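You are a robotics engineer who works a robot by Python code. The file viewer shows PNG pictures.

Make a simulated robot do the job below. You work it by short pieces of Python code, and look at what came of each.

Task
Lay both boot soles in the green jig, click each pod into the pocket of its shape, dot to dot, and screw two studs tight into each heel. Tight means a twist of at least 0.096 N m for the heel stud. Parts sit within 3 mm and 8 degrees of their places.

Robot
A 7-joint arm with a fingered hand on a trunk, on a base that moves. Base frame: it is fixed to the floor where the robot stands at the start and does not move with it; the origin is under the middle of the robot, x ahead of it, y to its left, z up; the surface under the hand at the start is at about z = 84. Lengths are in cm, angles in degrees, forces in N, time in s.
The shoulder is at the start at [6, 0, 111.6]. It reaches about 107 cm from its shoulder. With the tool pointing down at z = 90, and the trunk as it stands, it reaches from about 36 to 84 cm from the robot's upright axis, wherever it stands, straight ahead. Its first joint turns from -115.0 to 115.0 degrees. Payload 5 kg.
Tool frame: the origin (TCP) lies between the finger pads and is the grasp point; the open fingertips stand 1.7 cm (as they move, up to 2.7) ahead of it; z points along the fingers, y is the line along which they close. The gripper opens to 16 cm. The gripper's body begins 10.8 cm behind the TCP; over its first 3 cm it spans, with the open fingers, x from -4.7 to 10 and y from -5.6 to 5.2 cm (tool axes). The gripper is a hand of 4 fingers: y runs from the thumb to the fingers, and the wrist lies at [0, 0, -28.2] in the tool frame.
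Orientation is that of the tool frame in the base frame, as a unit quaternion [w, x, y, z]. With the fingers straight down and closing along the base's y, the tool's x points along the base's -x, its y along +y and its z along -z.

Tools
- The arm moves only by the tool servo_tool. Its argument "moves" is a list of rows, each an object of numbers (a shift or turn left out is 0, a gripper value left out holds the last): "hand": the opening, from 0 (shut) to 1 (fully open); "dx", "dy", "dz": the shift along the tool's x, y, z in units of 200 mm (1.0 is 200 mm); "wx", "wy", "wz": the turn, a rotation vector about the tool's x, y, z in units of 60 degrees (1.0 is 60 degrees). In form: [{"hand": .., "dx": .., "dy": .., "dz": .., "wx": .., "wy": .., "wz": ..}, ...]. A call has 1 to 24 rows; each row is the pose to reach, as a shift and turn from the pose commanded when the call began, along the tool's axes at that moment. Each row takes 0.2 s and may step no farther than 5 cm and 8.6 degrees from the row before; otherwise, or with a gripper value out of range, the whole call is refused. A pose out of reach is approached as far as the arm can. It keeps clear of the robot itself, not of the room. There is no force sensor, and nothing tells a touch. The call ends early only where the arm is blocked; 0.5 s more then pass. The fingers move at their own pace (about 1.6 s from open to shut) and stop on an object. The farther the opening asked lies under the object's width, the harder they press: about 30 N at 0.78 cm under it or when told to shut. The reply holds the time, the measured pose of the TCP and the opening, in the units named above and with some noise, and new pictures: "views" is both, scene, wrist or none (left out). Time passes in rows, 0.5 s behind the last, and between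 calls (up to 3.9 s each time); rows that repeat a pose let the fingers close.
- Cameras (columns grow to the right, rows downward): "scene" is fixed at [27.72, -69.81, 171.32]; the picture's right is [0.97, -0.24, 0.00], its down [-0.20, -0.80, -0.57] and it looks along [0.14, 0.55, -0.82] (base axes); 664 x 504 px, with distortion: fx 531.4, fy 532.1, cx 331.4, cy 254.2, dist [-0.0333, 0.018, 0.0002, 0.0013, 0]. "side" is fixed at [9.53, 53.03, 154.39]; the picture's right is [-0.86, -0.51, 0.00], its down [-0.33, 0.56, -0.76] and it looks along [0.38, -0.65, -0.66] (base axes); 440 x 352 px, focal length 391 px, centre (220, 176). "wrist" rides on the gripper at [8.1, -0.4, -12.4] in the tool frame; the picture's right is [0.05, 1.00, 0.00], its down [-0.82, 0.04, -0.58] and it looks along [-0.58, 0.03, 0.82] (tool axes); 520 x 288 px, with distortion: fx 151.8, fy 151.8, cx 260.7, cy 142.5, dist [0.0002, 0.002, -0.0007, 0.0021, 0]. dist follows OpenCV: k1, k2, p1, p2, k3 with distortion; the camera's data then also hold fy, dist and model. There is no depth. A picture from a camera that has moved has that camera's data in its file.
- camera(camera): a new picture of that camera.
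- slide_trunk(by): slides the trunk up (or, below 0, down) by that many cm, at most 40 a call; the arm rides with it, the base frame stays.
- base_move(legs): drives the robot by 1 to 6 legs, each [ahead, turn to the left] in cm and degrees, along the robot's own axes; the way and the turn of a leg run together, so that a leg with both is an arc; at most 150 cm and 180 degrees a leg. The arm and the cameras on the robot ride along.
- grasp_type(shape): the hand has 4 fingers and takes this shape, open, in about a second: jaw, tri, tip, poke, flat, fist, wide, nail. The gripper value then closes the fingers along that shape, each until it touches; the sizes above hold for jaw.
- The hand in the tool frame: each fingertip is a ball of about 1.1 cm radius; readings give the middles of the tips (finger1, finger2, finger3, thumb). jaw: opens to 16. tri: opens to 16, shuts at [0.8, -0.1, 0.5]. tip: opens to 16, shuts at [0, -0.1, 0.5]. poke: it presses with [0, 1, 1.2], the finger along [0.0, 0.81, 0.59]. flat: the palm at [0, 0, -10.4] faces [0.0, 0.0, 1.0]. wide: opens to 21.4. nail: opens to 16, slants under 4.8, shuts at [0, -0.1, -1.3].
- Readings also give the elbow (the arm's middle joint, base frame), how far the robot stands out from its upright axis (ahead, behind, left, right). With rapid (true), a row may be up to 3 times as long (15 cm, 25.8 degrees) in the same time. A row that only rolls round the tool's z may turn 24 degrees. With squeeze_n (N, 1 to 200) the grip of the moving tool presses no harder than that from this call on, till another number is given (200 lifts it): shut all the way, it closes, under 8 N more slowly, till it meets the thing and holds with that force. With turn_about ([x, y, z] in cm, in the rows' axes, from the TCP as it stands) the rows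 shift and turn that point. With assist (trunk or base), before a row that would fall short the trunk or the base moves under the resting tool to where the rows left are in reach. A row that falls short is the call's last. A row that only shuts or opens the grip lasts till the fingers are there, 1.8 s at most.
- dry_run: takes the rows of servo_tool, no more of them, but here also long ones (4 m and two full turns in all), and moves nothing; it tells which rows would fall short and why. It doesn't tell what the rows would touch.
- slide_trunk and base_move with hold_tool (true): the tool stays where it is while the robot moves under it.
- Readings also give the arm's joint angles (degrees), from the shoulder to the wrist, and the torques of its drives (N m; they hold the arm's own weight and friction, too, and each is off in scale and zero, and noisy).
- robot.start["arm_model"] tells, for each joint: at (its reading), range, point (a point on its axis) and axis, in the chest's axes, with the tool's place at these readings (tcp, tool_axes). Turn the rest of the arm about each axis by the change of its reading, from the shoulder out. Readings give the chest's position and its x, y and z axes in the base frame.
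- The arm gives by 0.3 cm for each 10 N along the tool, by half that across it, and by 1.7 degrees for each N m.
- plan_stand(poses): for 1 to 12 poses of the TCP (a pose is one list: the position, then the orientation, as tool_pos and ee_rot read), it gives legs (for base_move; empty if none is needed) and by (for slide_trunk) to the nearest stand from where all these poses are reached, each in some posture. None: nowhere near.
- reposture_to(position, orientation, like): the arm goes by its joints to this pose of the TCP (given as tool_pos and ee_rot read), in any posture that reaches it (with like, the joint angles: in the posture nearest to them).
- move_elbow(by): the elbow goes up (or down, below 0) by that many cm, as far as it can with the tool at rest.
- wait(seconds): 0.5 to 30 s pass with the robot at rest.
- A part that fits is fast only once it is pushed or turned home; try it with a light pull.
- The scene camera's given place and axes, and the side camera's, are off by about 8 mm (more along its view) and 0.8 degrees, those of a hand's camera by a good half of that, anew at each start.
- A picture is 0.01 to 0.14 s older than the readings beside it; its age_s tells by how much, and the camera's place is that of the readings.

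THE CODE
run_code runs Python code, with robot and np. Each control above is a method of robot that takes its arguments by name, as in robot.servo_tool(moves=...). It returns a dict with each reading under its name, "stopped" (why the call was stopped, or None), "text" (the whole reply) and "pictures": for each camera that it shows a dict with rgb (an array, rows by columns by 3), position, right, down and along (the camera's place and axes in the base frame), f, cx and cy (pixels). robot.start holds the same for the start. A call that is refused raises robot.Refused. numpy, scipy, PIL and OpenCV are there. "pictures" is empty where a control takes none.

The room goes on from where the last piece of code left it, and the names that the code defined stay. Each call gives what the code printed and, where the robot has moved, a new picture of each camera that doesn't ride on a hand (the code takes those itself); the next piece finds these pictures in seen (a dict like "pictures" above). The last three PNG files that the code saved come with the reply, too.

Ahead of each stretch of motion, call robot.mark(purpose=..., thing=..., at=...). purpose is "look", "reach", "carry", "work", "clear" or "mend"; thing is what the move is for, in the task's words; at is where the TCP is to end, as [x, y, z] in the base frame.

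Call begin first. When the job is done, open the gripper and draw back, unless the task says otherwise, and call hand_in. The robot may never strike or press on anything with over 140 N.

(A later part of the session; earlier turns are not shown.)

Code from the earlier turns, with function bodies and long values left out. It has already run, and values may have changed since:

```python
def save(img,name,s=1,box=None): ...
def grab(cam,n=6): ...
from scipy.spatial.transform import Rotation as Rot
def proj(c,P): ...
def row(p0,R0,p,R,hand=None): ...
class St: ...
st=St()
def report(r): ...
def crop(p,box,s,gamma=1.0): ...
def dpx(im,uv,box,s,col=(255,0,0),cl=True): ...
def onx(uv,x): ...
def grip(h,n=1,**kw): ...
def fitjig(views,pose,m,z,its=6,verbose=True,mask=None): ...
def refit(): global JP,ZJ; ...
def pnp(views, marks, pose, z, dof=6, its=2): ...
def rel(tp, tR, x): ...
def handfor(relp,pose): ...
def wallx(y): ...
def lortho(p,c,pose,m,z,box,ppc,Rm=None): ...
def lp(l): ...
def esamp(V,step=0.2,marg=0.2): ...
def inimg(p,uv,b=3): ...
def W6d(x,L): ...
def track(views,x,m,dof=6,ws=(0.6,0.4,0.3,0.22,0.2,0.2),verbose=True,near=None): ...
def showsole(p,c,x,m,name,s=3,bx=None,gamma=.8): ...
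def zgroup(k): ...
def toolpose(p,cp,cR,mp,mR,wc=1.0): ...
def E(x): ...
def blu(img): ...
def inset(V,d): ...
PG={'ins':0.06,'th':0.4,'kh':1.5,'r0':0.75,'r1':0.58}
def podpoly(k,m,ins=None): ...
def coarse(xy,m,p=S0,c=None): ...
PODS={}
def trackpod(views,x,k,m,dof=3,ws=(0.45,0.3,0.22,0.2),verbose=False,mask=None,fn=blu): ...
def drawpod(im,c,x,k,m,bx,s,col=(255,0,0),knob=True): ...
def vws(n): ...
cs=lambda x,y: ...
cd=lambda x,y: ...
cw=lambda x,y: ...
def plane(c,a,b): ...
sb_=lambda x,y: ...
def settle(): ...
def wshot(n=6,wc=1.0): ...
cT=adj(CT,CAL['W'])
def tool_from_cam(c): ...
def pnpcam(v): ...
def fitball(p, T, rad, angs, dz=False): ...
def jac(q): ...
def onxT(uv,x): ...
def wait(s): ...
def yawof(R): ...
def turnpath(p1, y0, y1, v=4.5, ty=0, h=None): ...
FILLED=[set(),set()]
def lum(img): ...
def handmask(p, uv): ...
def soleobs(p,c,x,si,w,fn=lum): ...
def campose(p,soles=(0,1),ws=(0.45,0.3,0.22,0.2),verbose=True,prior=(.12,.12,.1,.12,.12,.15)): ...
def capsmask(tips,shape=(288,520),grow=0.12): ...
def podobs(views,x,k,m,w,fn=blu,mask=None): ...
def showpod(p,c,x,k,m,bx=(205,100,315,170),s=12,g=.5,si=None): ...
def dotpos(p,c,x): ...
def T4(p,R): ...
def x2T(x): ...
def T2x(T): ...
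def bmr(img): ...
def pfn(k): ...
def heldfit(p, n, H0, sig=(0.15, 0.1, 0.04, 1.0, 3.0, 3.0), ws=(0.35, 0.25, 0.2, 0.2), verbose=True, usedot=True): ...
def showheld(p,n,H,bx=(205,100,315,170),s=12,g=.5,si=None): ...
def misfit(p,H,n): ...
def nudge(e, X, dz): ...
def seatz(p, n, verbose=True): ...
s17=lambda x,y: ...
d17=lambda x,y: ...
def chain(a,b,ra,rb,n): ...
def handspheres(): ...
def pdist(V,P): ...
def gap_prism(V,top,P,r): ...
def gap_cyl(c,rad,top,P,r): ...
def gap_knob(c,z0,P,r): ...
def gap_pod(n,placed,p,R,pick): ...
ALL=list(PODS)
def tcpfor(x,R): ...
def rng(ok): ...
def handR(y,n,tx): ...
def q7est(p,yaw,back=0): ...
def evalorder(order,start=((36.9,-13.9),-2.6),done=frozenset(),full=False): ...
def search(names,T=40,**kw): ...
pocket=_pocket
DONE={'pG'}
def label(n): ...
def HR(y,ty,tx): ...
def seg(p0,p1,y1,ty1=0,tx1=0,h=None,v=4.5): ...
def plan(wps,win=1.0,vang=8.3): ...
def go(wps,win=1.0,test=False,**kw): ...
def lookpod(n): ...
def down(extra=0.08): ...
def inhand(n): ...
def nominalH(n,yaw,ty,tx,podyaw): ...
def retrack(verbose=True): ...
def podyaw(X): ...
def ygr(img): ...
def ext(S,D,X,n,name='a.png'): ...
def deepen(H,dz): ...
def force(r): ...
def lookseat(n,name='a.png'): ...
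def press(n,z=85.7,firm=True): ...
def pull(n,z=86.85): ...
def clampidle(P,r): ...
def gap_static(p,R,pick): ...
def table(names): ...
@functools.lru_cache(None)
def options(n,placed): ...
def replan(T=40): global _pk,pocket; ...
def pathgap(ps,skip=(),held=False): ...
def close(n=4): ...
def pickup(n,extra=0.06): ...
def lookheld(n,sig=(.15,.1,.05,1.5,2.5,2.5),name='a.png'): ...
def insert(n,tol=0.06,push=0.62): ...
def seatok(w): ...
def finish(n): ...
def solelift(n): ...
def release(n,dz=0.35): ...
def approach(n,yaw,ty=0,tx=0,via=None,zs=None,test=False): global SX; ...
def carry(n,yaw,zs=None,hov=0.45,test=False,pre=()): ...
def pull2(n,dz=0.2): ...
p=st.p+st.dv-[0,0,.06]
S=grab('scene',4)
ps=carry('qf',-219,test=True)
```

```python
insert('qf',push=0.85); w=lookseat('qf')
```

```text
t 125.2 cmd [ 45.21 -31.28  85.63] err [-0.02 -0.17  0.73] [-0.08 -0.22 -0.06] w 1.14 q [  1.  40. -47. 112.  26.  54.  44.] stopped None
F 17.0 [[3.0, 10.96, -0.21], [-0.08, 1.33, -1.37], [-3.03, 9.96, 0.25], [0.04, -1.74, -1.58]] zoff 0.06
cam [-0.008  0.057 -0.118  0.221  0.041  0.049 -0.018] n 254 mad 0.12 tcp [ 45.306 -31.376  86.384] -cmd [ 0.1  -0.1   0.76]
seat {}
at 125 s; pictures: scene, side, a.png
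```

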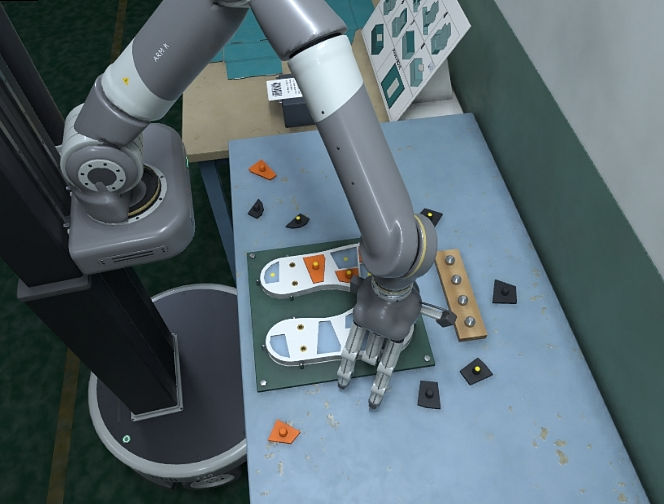

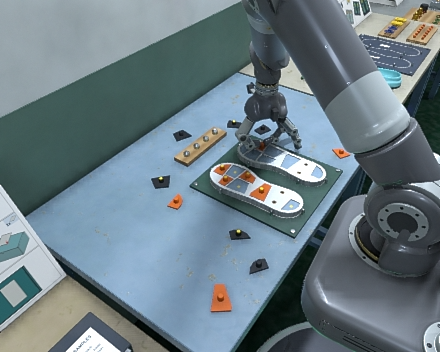

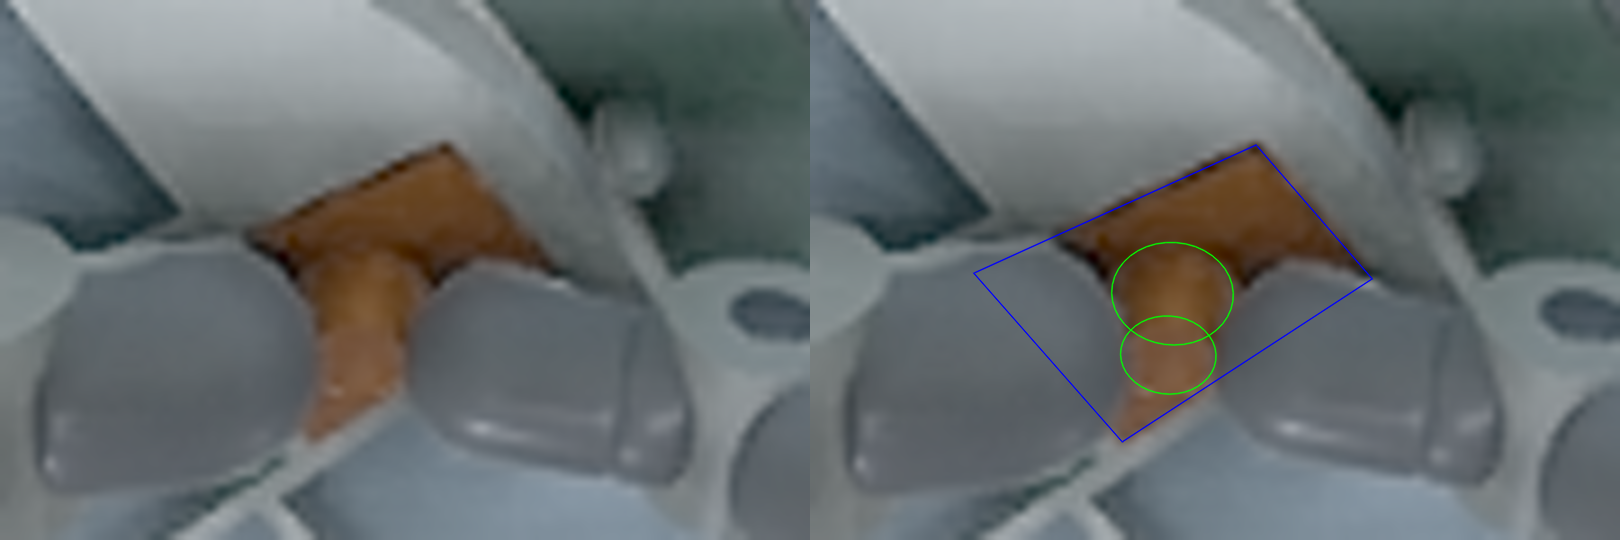

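```python
pull('qf',86.88); solelift('qf')
```

```text
t 126.1 cmd [ 45.21 -31.28  86.94] err [0.11 0.02 0.08] [ 0.04  0.11 -0.06] w 0.82 q [  1.  39. -47. 112.  25.  55.  45.] stopped None
F -0.0 [[3.0, 10.96, -0.21], [0.03, 1.32, -1.23], [-3.03, 9.96, 0.25], [-0.01, -1.78, -1.42]]
cam [ 0.236 -0.459  0.249 -0.999 -0.352 -0.096 -0.021] n 258 mad 0.13 tcp [ 45.286 -31.357  86.6  ] -cmd [ 0.08 -0.08 -0.34]
seat {}
sole lifted at the pod by about 0.32
fixed cams: sole [ 0.01  0.01  0.25 -1.48 -0.7   0.1 ] rise at pod 0.395
at 126 s; pictures: scene, side, b.png
```

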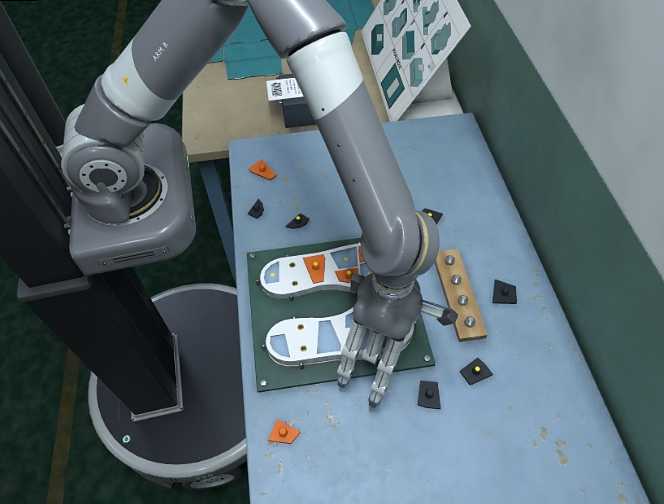

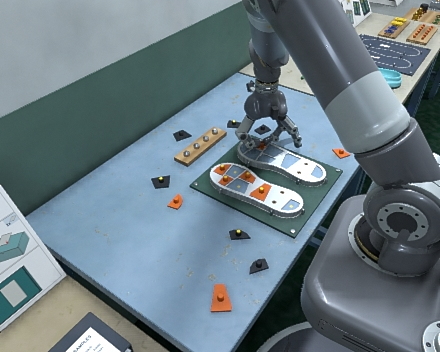

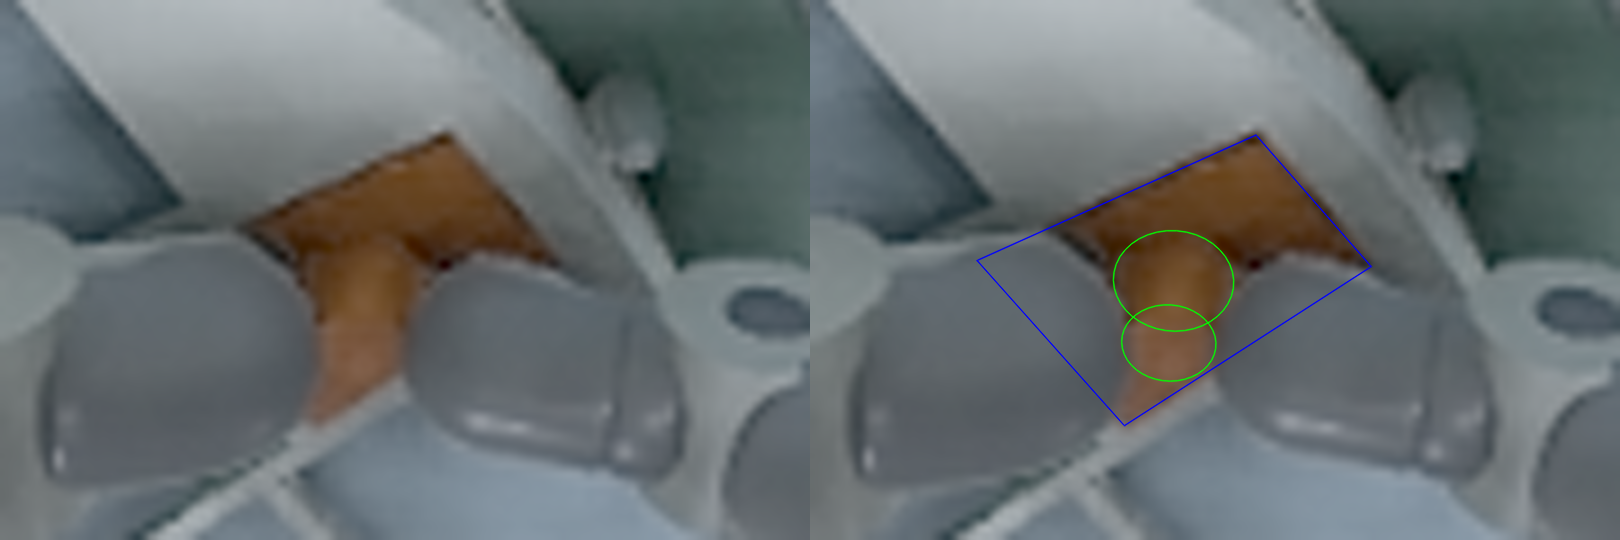

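```python
FILLED[1].add('f3'); DONE.add('qf')
ps=approach('qe',-258,test=True); g=pathgap(ps,skip=('qe','qf')); print(g)
assert all(v[0]>0.3 for v in g.values())
release('qf',0.48); w=approach('qe',-258)
p=st.p+st.dv-[0,0,.06]; print({k:round(v,2) for k,v in gap_static(p,st.R,True).items() if v<3},{o:round(gap_pod(o,o in DONE,p,st.R,True),2) for o in ['pF','qg','qf']})
```

```text
10 {} every row is in reach
{'jigh': (1.21, 0)}
t 127.0 cmd [ 45.21 -31.28  86.46] err [ 0.05 -0.14  0.02] [ 0.04  0.11 -0.06] w 1.69 q [  1.  40. -47. 112.  26.  54.  45.] stopped None
[[2.98, 11.06, -0.41], [0.07, 1.86, -1.2], [-3.03, 10.42, -0.04], [-0.02, -2.27, -1.49]]
t 129.5 cmd [ 49.94 -42.09  86.53] err [-0.09 -0.09 -0.1 ] [ 0.25 -0.06  0.02] w 2.23 q [ 10.  55. -53.  89.  29.  72.  72.] stopped None
sole 0 [ 39.762 -14.803  -4.384] moved [-0.01 -0.   -0.  ] vs jig [-0.01 -0.03  0.5 ] n 672 0.13
sole 1 [ 38.63  -28.427  -4.656] moved [0.02 0.01 0.21] vs jig [0.11 0.09 0.13] n 944 0.15
cam [ 0.066 -0.046 -0.056 -0.005  0.06   0.042 -0.019] n 239 mad 0.09 tcp [ 49.841 -42.212  86.459] -cmd [-0.1  -0.12 -0.07]
pod [ 50.041 -42.054  83.906   0.      0.    160.189] mad 0.09 103
was [ 50.041 -42.066 160.402]
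to grip [ 0.102  0.141 -2.133] tips [[2.96, 12.35, -1.48], [-0.05, 2.17, -1.19], [-3.03, 12.49, -1.48], [-0.01, -2.44, -1.4]]
{'plate': np.float64(3.0)} {'pF': np.float64(2.42), 'qg': np.float64(7.99), 'qf': np.float64(8.27)}
at 129 s; pictures: scene, side, a.png
```

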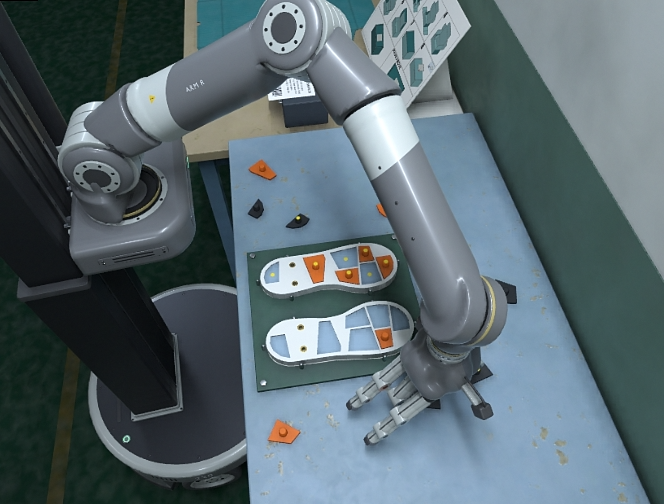

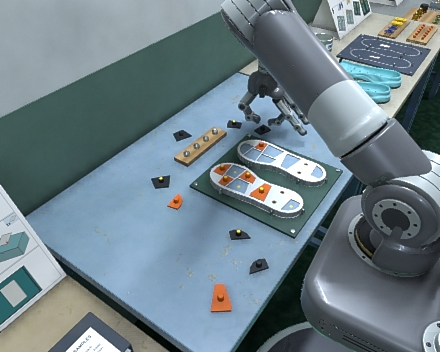

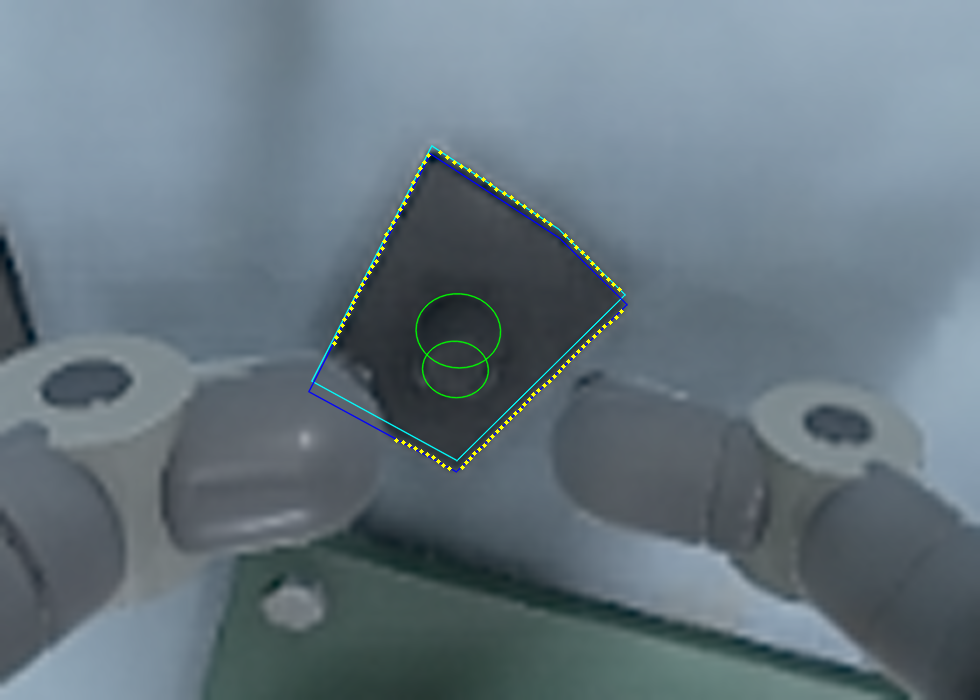

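```python
pickup('qe'); ps=carry('qe',-63,test=True); print(pathgap(ps,skip=('qe',)))
```

```text
t 130.6 cmd [ 50.04 -41.95  84.33] err [ 0.15 -0.03  0.09] [0.16 0.02 0.02] w 2.24 q [ 10.  57. -52.  89.  31.  70.  73.] stopped None
[-0.4, -26.27, -9.83, -7.39, 0.02, -0.08, 0.15]
F 0.2
t 131.9 cmd [ 50.04 -41.95  84.33] err [ 0.14 -0.06 -0.15] [0.16 0.02 0.02] w 0.92 q [ 10.  57. -52.  90.  31.  70.  72.] stopped None
[[2.92, 11.62, -0.85], [0.0, 1.4, -1.24], [-2.96, 11.61, -0.73], [0.0, -1.72, -1.47]] [-0.13, -25.93, -9.6, -7.64, 0.14, 0.03, 0.09]
held dev [ 0.04  0.01  0.01  0.25 -0.06 -0.16 -0.07] at [ 0.038 -0.101  0.412] mad 0.05 61 sd [0.03 0.02 0.05 1.01 0.87 0.28]
24 {'rapid': True} would fall short: row 20, 21 (row 20: joint 6, 7 at its end (1 is at the shoulder); short by 0.1 cm and 9.0 degrees; another posture of the arm reaches the last pose; with assist the robot looks for a place from which the rows are in reach)
{'jigi': (1.17, 23), 'jigh': (1.08, 23), 'blocki': (1.98, 23)}
at 132 s; pictures: scene, side, c.png
```

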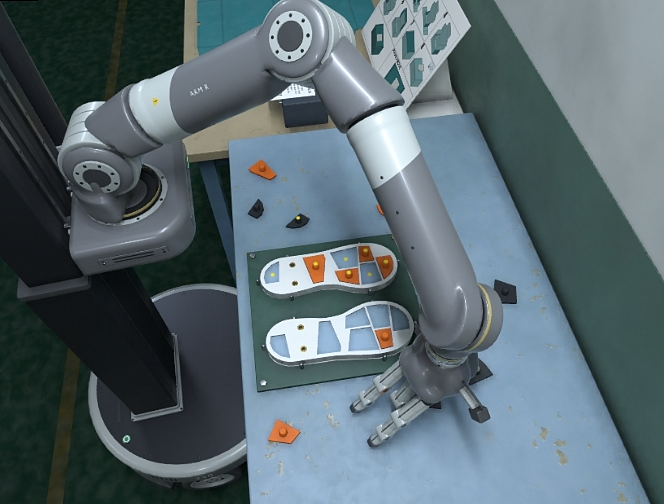

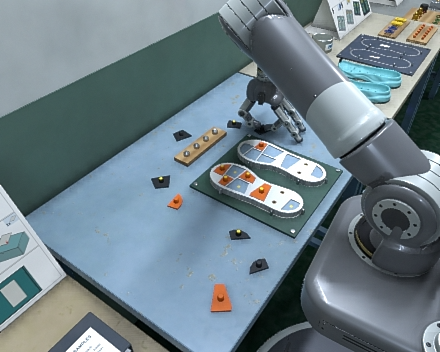

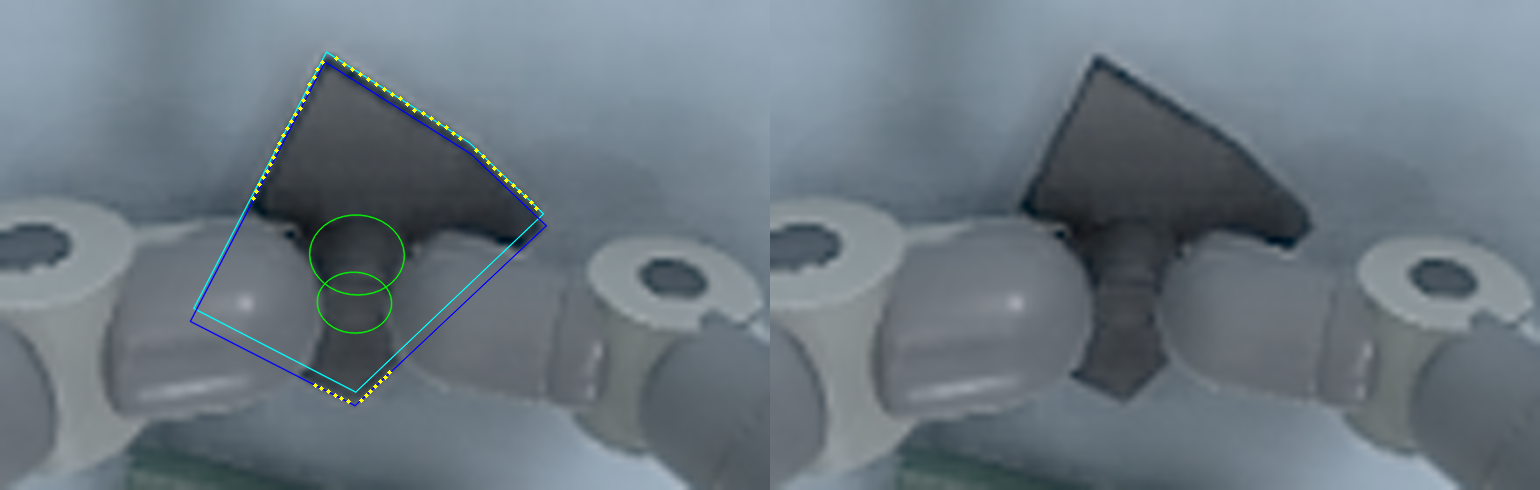

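```python
print(st.yaw)
print([round(float(np.degrees(np.arctan2(R[1,1],R[0,1])))-90,1) for p,R,h in ps])
```

```text
-258
[-258.0, -258.0, -258.0, -254.7, -243.9, -232.8, -221.6, -210.4, -199.2, -188.0, -176.8, -165.7, -154.5, -143.3, -132.1, -120.9, -109.7, -98.6, -87.4, -76.2, -65.7, -63.0, -63.0, -63.0]
at 132 s; pictures: none, as the robot has not moved
```

```python
def rowsof(poses,h0=None):
    rows=[]; prev=np.zeros(3); h=h0
    for p,R,hh in poses:
        r=row(st.p,st.R,p,R,hh if (h is not None and abs(hh-h)>1e-6) else None); h=hh if h is not None else None
        v=np.array([r.get('wx',0),r.get('wy',0),r.get('wz',0)]); a=np.linalg.norm(v)
        if a>1.5:
            v2=v*(a-6)/a
            if np.linalg.norm(v2-prev)<np.linalg.norm(v-prev): v=v2
        r['wx'],r['wy'],r['wz']=[float(t) for t in v]; prev=v; rows.append(r)
    return rows
def send(poses,**kw):
    for i in range(0,len(poses),24):
        ch=poses[i:i+24]; rows=rowsof(ch,st.h)
        r=robot.servo_tool(moves=rows,**kw); st.p,st.R,st.h=ch[-1][0].copy(),ch[-1][1].copy(),ch[-1][2]; report(r)
        if r['stopped'] or 'short' in r['text']: print(r['text']); raise RuntimeError('stopped')
    return r
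def dry(poses):
    k=np.unique(np.linspace(0,len(poses)-1,min(len(poses),24)).round().astype(int))
    return robot.dry_run(moves=rowsof([poses[i] for i in k]))['text'].split('\n')[0]
ps=carry('qe',-63,test=True); print([round(r['wz'],2) for r in rowsof(ps)])
```

```text
24 {'rapid': True} every row is in reach
[-0.0, 0.0, 0.0, -0.05, -0.23, -0.42, -0.61, -0.79, -0.98, -1.17, -1.35, -1.54, -1.73, -1.91, -2.1, -2.28, -2.47, -2.66, -2.84, -3.03, -3.21, -3.25, -3.25, -3.25]
at 132 s; pictures: scene, side
```

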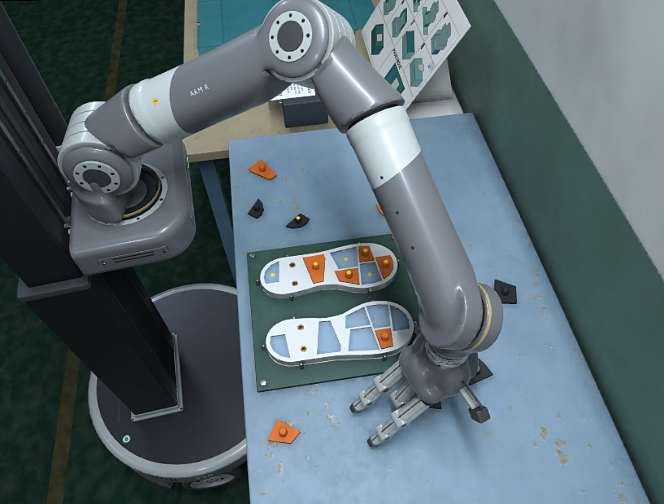

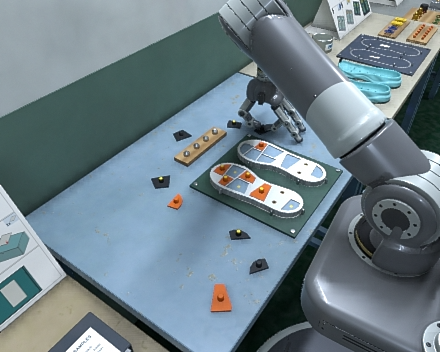

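```python
w=carry('qe',-63)
```

```text
t 137.2 cmd [ 45.81 -26.68  87.26] err [ 0.06 -0.07  0.07] [-0.16 -0.04 -0.08] w 0.82 q [ 27.  27.  -8. 116.  -5.  43. -77.] stopped None
yaw -63.0 [[3.04, 9.93, 0.14], [0.0, 1.29, -1.16], [-2.93, 9.98, 0.2], [0.0, -1.72, -1.47]] [-0.2, -21.02, -0.94, -8.87, 0.15, -0.11, 0.16]
cam [ 0.066 -0.108 -0.027  0.081  0.004  0.112  0.001] n 265 mad 0.12 tcp [ 45.848 -26.649  87.269] -cmd [0.04 0.03 0.01]
held dev [ 0.31 -0.02 -0.01  0.8  -2.86 -0.5   0.21] at [ 0.233 -0.145  0.385] mad 0.08 65 sd [0.03 0.02 0.05 1.06 0.82 0.28]
to go [ 0.084 -0.183 -0.903 -0.199] tilt [-0.7  2.9]
at 137 s; pictures: scene, side, a.png
```

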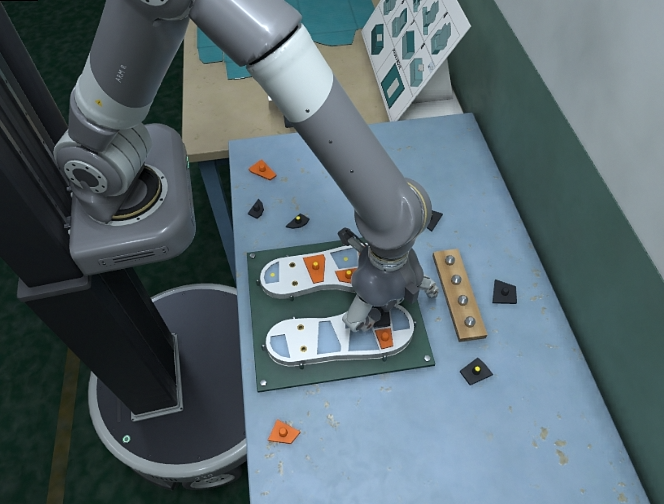

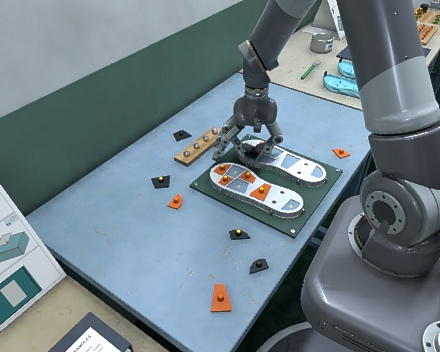

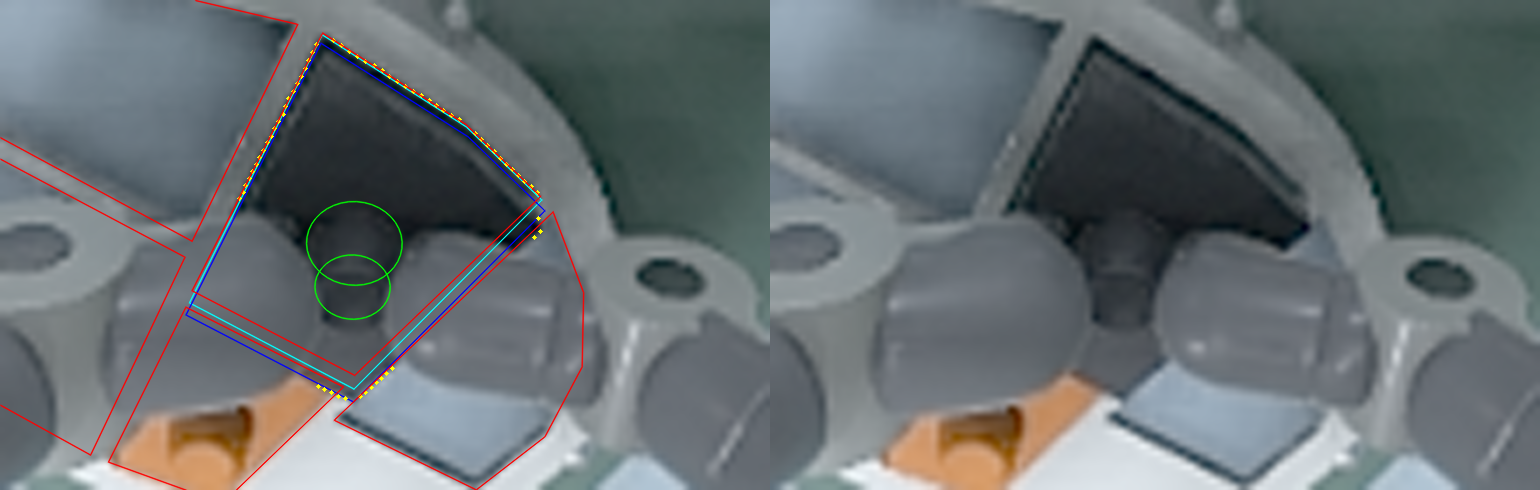

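```python
def Hdev(H0,y):
    y=np.array(y,float); piv=(H0@[0,0,PG['kh'],1])[:3]; R=Rot.from_rotvec(np.radians(y[3:6])).as_matrix(); return T4(piv+y[:3]-R@piv,R)@H0
Hp=Hdev(st.H0,[.04,.01,.01,.25,-.06,-.16]); print(Hp[:3,3])
w=st.w; bx=(235,100,290,162); s=14
im=crop(w,bx,s,.35); im2=im.copy(); V=podpoly('f4',-1); x=T2x(Hp); dpx(im2,proj(cT,W6d(x,np.c_[V,np.zeros(len(V))])),bx,s,(0,255,255)); drawpod(im2,cT,x,'f4',-1,bx,s,(0,0,255))
save(np.hstack([im,im2]),'a.png'); misfit(w,Hp,'qe')
```

```text
[ 0.038 -0.097  0.41 ]
to go [-0.047 -0.031 -0.878  0.14 ] tilt [0.1 0.2]
at 137 s; pictures: a.png
```

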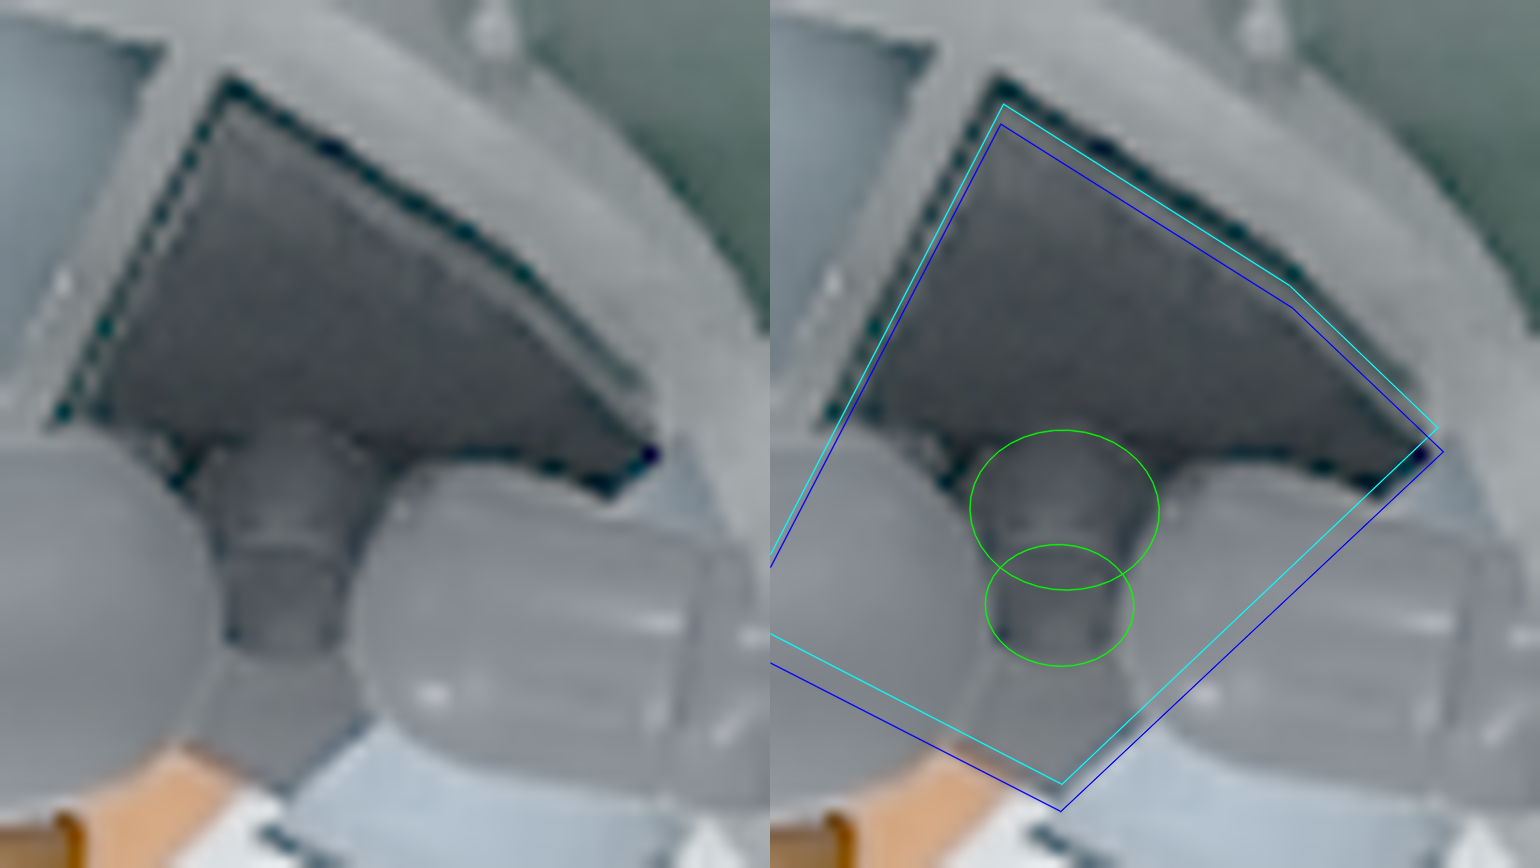

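```python
Hp=Hdev(st.H0,[.04,-.01,.01,.25,-.06,-.16]); st.H=Hp; st.e,st.X=misfit(w,Hp,'qe')
insert('qe',push=0.88); w=lookseat('qe')
```

```text
to go [-0.029 -0.022 -0.878  0.14 ] tilt [0.1 0.2]
t 138.5 cmd [ 45.78 -26.7   85.5 ] err [ 0.16 -0.17  0.83] [-0.18 -0.29 -0.48] w 1.2 q [ 27.  28.  -8. 116.  -4.  42. -77.] stopped None
F 19.4 [[3.04, 9.93, 0.14], [-0.05, 1.37, -1.42], [-2.93, 9.98, 0.2], [-0.07, -1.78, -1.62]] zoff -0.04
cam [ 0.097  0.126 -0.24  -0.157  0.116  0.093 -0.008] n 263 mad 0.11 tcp [ 45.823 -26.685  86.34 ] -cmd [0.05 0.02 0.84]
seat {}
at 139 s; pictures: scene, side, a.png
```

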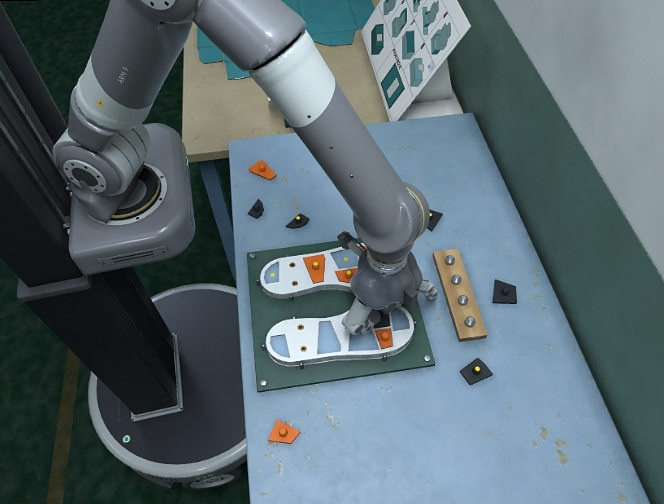

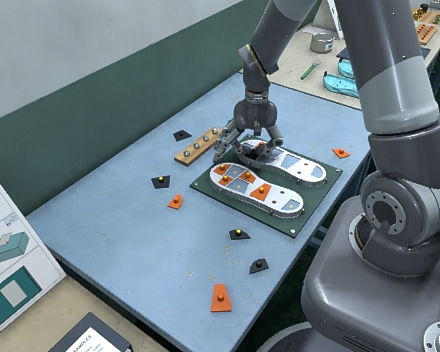

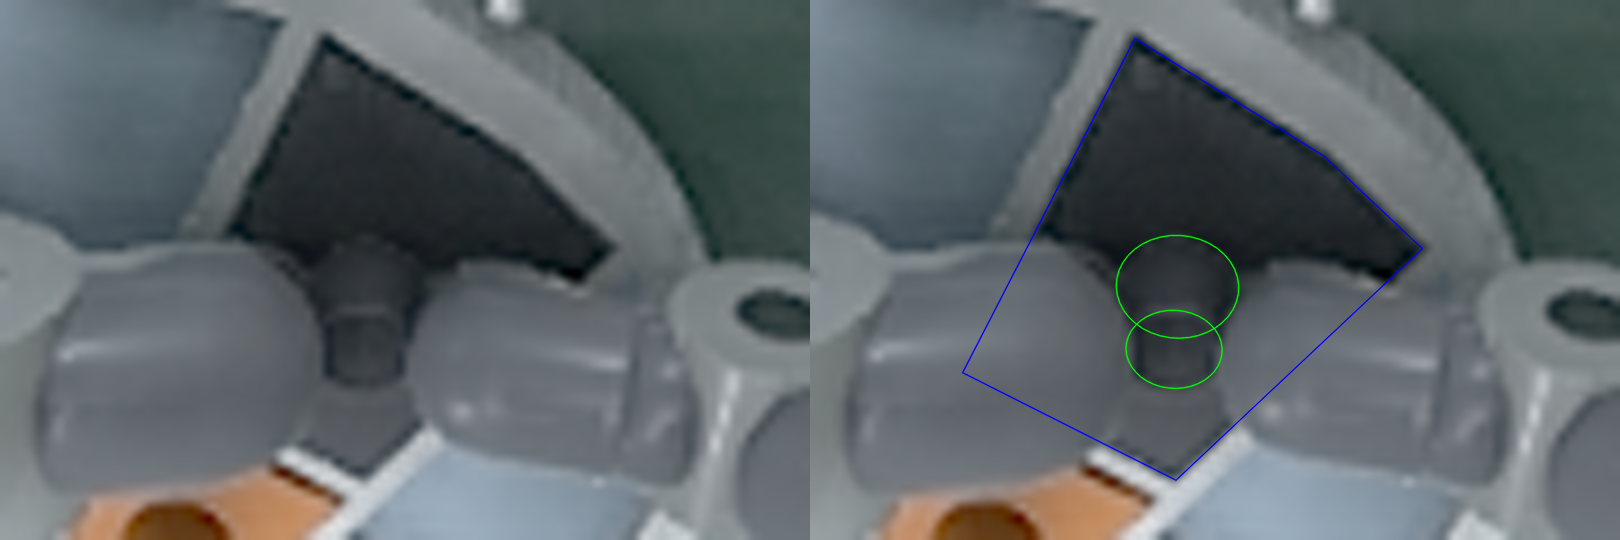

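```python
pull('qe',86.86); solelift('qe')
```

```text
t 139.7 cmd [ 45.78 -26.7   86.82] err [ 0.24 -0.11 -0.16] [-0.1   0.06 -0.07] w 0.82 q [ 27.  28.  -8. 116.  -5.  43. -77.] stopped None
F -0.9 [[3.04, 9.93, 0.14], [0.0, 1.29, -1.23], [-2.93, 9.98, 0.2], [-0.01, -1.79, -1.39]]
cam [ 0.111 -0.036  0.093  0.277 -0.16   0.103 -0.016] n 266 mad 0.12 tcp [ 45.867 -26.635  86.581] -cmd [ 0.09  0.07 -0.24]
seat {}
sole lifted at the pod by about 0.14
fixed cams: sole [-0.07 -0.02  0.14 -0.45 -0.37 -0.03] rise at pod 0.166
at 140 s; pictures: scene, side, b.png
```

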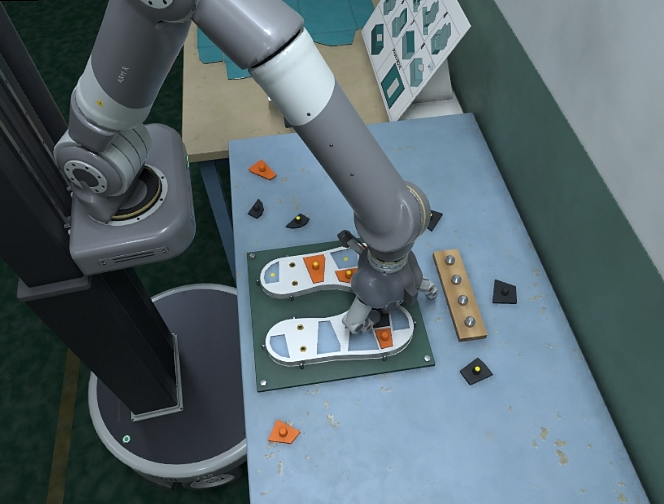

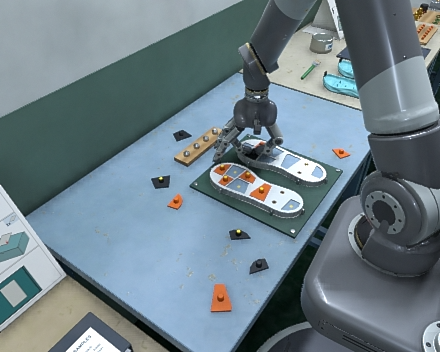

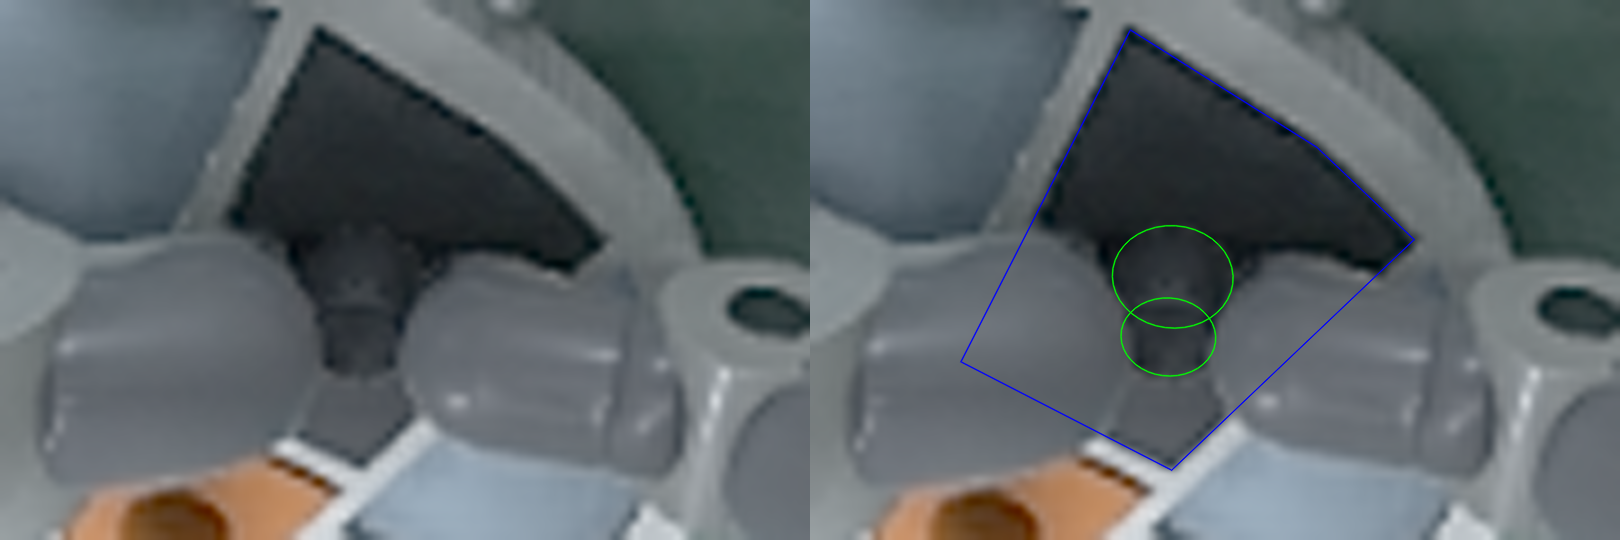

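```python
FILLED[1].add('f4'); DONE.add('qe')
def gaps(n,pick=True,p=None,R=None,lim=2.5):
    p=(st.p+st.dv-[0,0,.06]) if p is None else p; R=st.R if R is None else R
    g=gap_static(p,R,pick); g.update({o:gap_pod(o,o in DONE,p,R,pick) for o in ALL if o!=n and np.linalg.norm((pocket(o) if o in DONE else PODS[o]['x'])[:2]-p[:2])<20})
    return {k:round(float(v),2) for k,v in g.items() if v<lim}
ps=approach('qg',-63,tx=3,test=True); g=pathgap(ps,skip=('qg','qe')); print(g)
assert all(v[0]>0.3 for v in g.values())
release('qe',0.35); w=approach('qg',-63,tx=3); print(gaps('qg'))
```

```text
11 {} every row is in reach
{'jigh': (1.12, 0), 'jigi': (1.15, 0)}
t 140.6 cmd [ 45.78 -26.7   86.47] err [ 0.17 -0.03 -0.02] [-0.1   0.06 -0.07] w 1.75 q [ 27.  28.  -8. 116.  -5.  42. -77.] stopped None
[[2.98, 10.46, -0.06], [0.01, 1.87, -1.33], [-3.02, 10.49, -0.04], [-0.02, -2.38, -1.52]]
t 143.5 cmd [ 25.15 -42.45  86.53] err [ 0.07 -0.11 -0.06] [0.16 0.12 0.17] w 2.08 q [  57.   27.  -12.  118.    3.   43. -117.] stopped None
sole 0 [ 39.768 -14.799  -4.354] moved [0.01 0.   0.03] vs jig [-0.01 -0.02  0.53] n 672 0.14
sole 1 [ 38.578 -28.432  -4.511] moved [-0.05 -0.    0.15] vs jig [0.06 0.08 0.28] n 800 0.15
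cam [ 0.031 -0.113  0.017 -0.007 -0.065 -0.015 -0.01 ] n 207 mad 0.11 tcp [ 25.109 -42.32   86.446] -cmd [-0.04  0.13 -0.09]
pod [ 25.05  -42.506  83.906   0.      0.    138.816] mad 0.18 87
was [ 25.009 -42.521 138.879]
to grip [ 0.083 -0.109 -2.112] tips [[2.97, 12.46, -1.48], [-0.03, 2.08, -1.13], [-2.94, 12.46, -1.54], [0.0, -2.32, -1.32]]
{'platei': 0.74, 'jigi': 0.9}
at 143 s; pictures: scene, side, a.png
```

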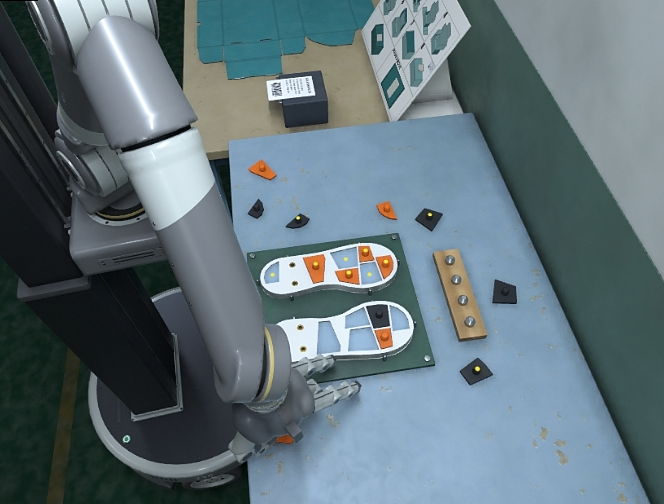

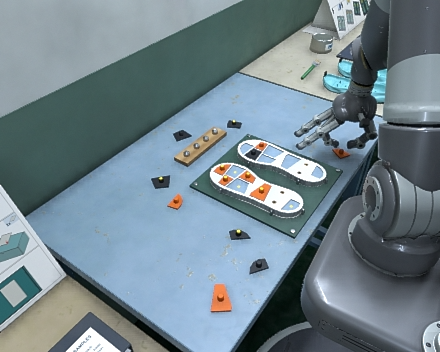

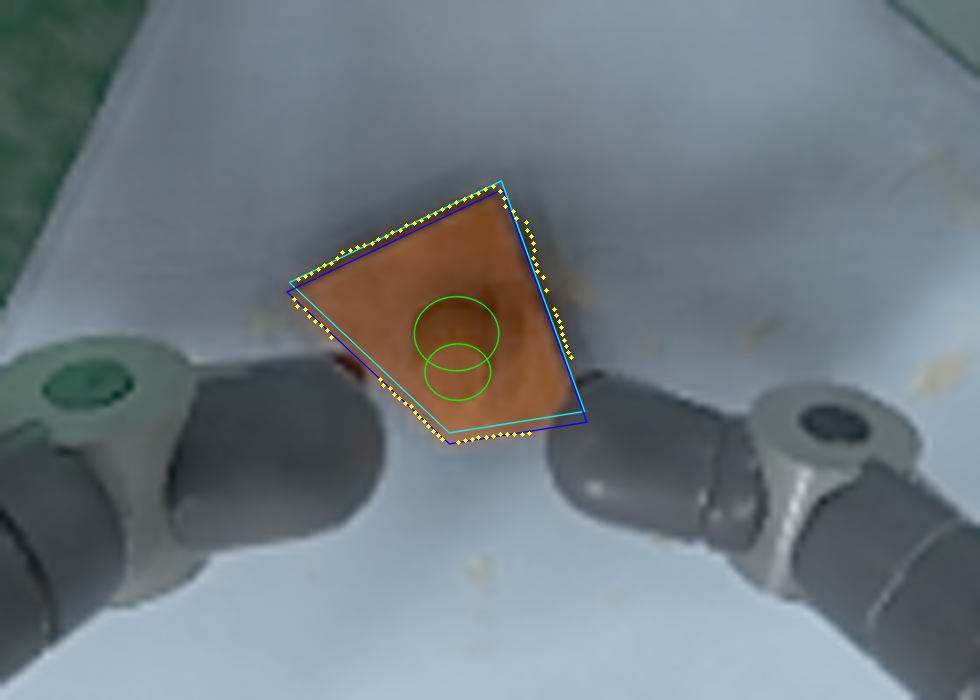

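```python
pickup('qg'); st.Hpick=st.H.copy(); st.wpick=st.w; ps=carry('qg',-207,test=True); print(pathgap(ps,skip=('qg',)))
```

```text
t 144.5 cmd [ 25.24 -42.56  84.36] err [ 0.11 -0.03  0.1 ] [0.16 0.12 0.08] w 2.09 q [  58.   30.  -11.  118.    5.   40. -117.] stopped None
[0.27, -20.1, -1.23, -7.37, 0.25, 0.1, 0.15]
F 0.6
t 146.2 cmd [ 25.24 -42.56  84.36] err [0.24 0.07 0.11] [ 0.5  -0.21  0.08] w 0.74 q [  58.   30.  -11.  118.    5.   40. -118.] stopped None
[[2.98, 11.33, -0.48], [-0.01, 1.33, -1.2], [-2.98, 10.63, -0.1], [0.04, -1.85, -1.39]] [0.92, -20.11, -2.02, -7.81, -0.19, -0.17, 0.04]
held dev [-0.03 -0.07 -0.   -1.4   2.53  0.18 -0.02] at [ 0.034 -0.222  0.398] mad 0.11 52 sd [0.03 0.02 0.05 1.03 1.04 0.44]
24 {} every row is in reach
{'platei': (1.14, 0), 'jigi': (0.92, 0), 'jigh': (0.98, 23)}
at 146 s; pictures: scene, side, c.png
```

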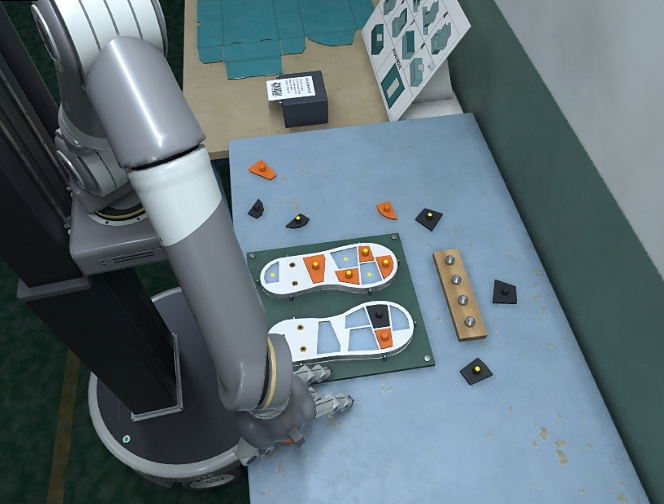

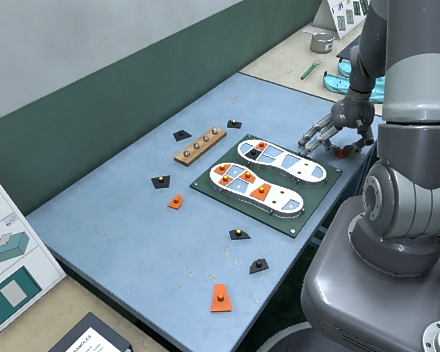

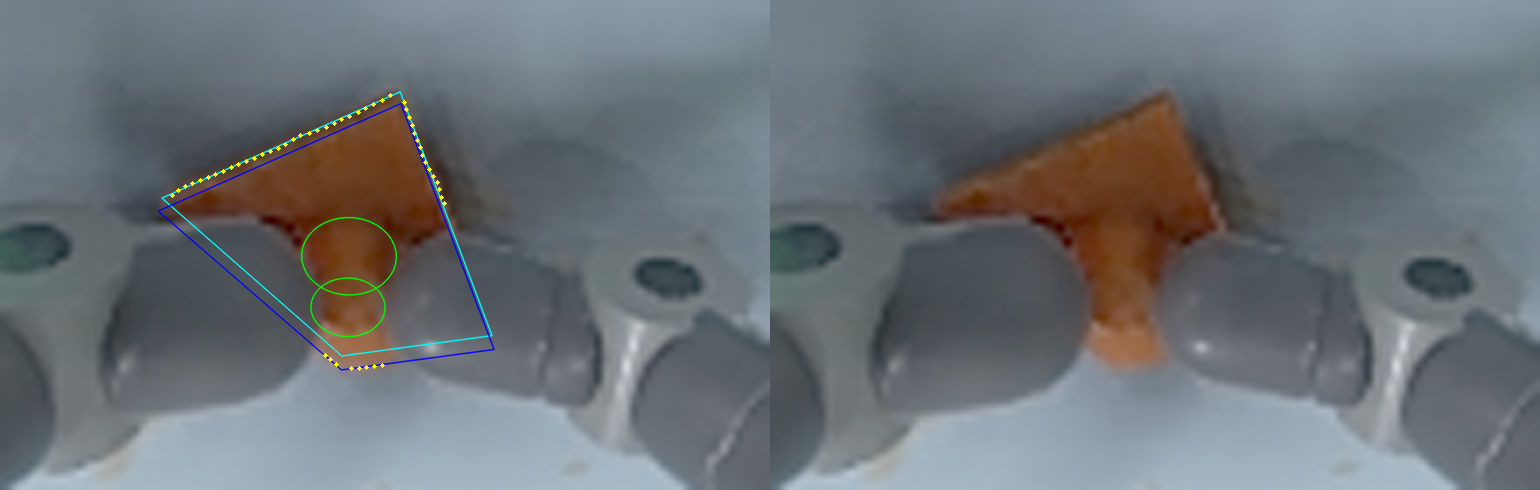

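```python
w=carry('qg',-207); misfit(w,st.Hpick,'qg')
```

```text
t 151.5 cmd [ 41.52 -26.6   87.26] err [ 0.05 -0.05  0.05] [0.11 0.22 0.15] w 0.73 q [ -4.  31. -45. 122.  18.  44.  44.] stopped None
yaw -206.3 [[2.97, 10.64, 0.03], [-0.01, 1.33, -1.2], [-3.0, 9.99, 0.17], [0.04, -1.85, -1.39]] [-0.38, -18.14, -5.42, -7.69, -0.05, -0.23, 0.09]
cam [ 0.014 -0.078  0.006  0.015 -0.012  0.014 -0.047] n 246 mad 0.19 tcp [ 41.587 -26.697  87.253] -cmd [ 0.07 -0.1  -0.01]
held dev [-0.04 -0.06  0.   -1.89  3.03  1.51 -0.03] at [ 0.038 -0.19   0.398] mad 0.13 52 sd [0.03 0.02 0.05 1.06 1.04 0.47]
to go [-0.059  0.13  -0.865  1.153] tilt [-1.7  3.1]
to go [-0.069  0.099 -0.864 -0.151] tilt [-1.5  2.4]
at 152 s; pictures: scene, side, a.png
```

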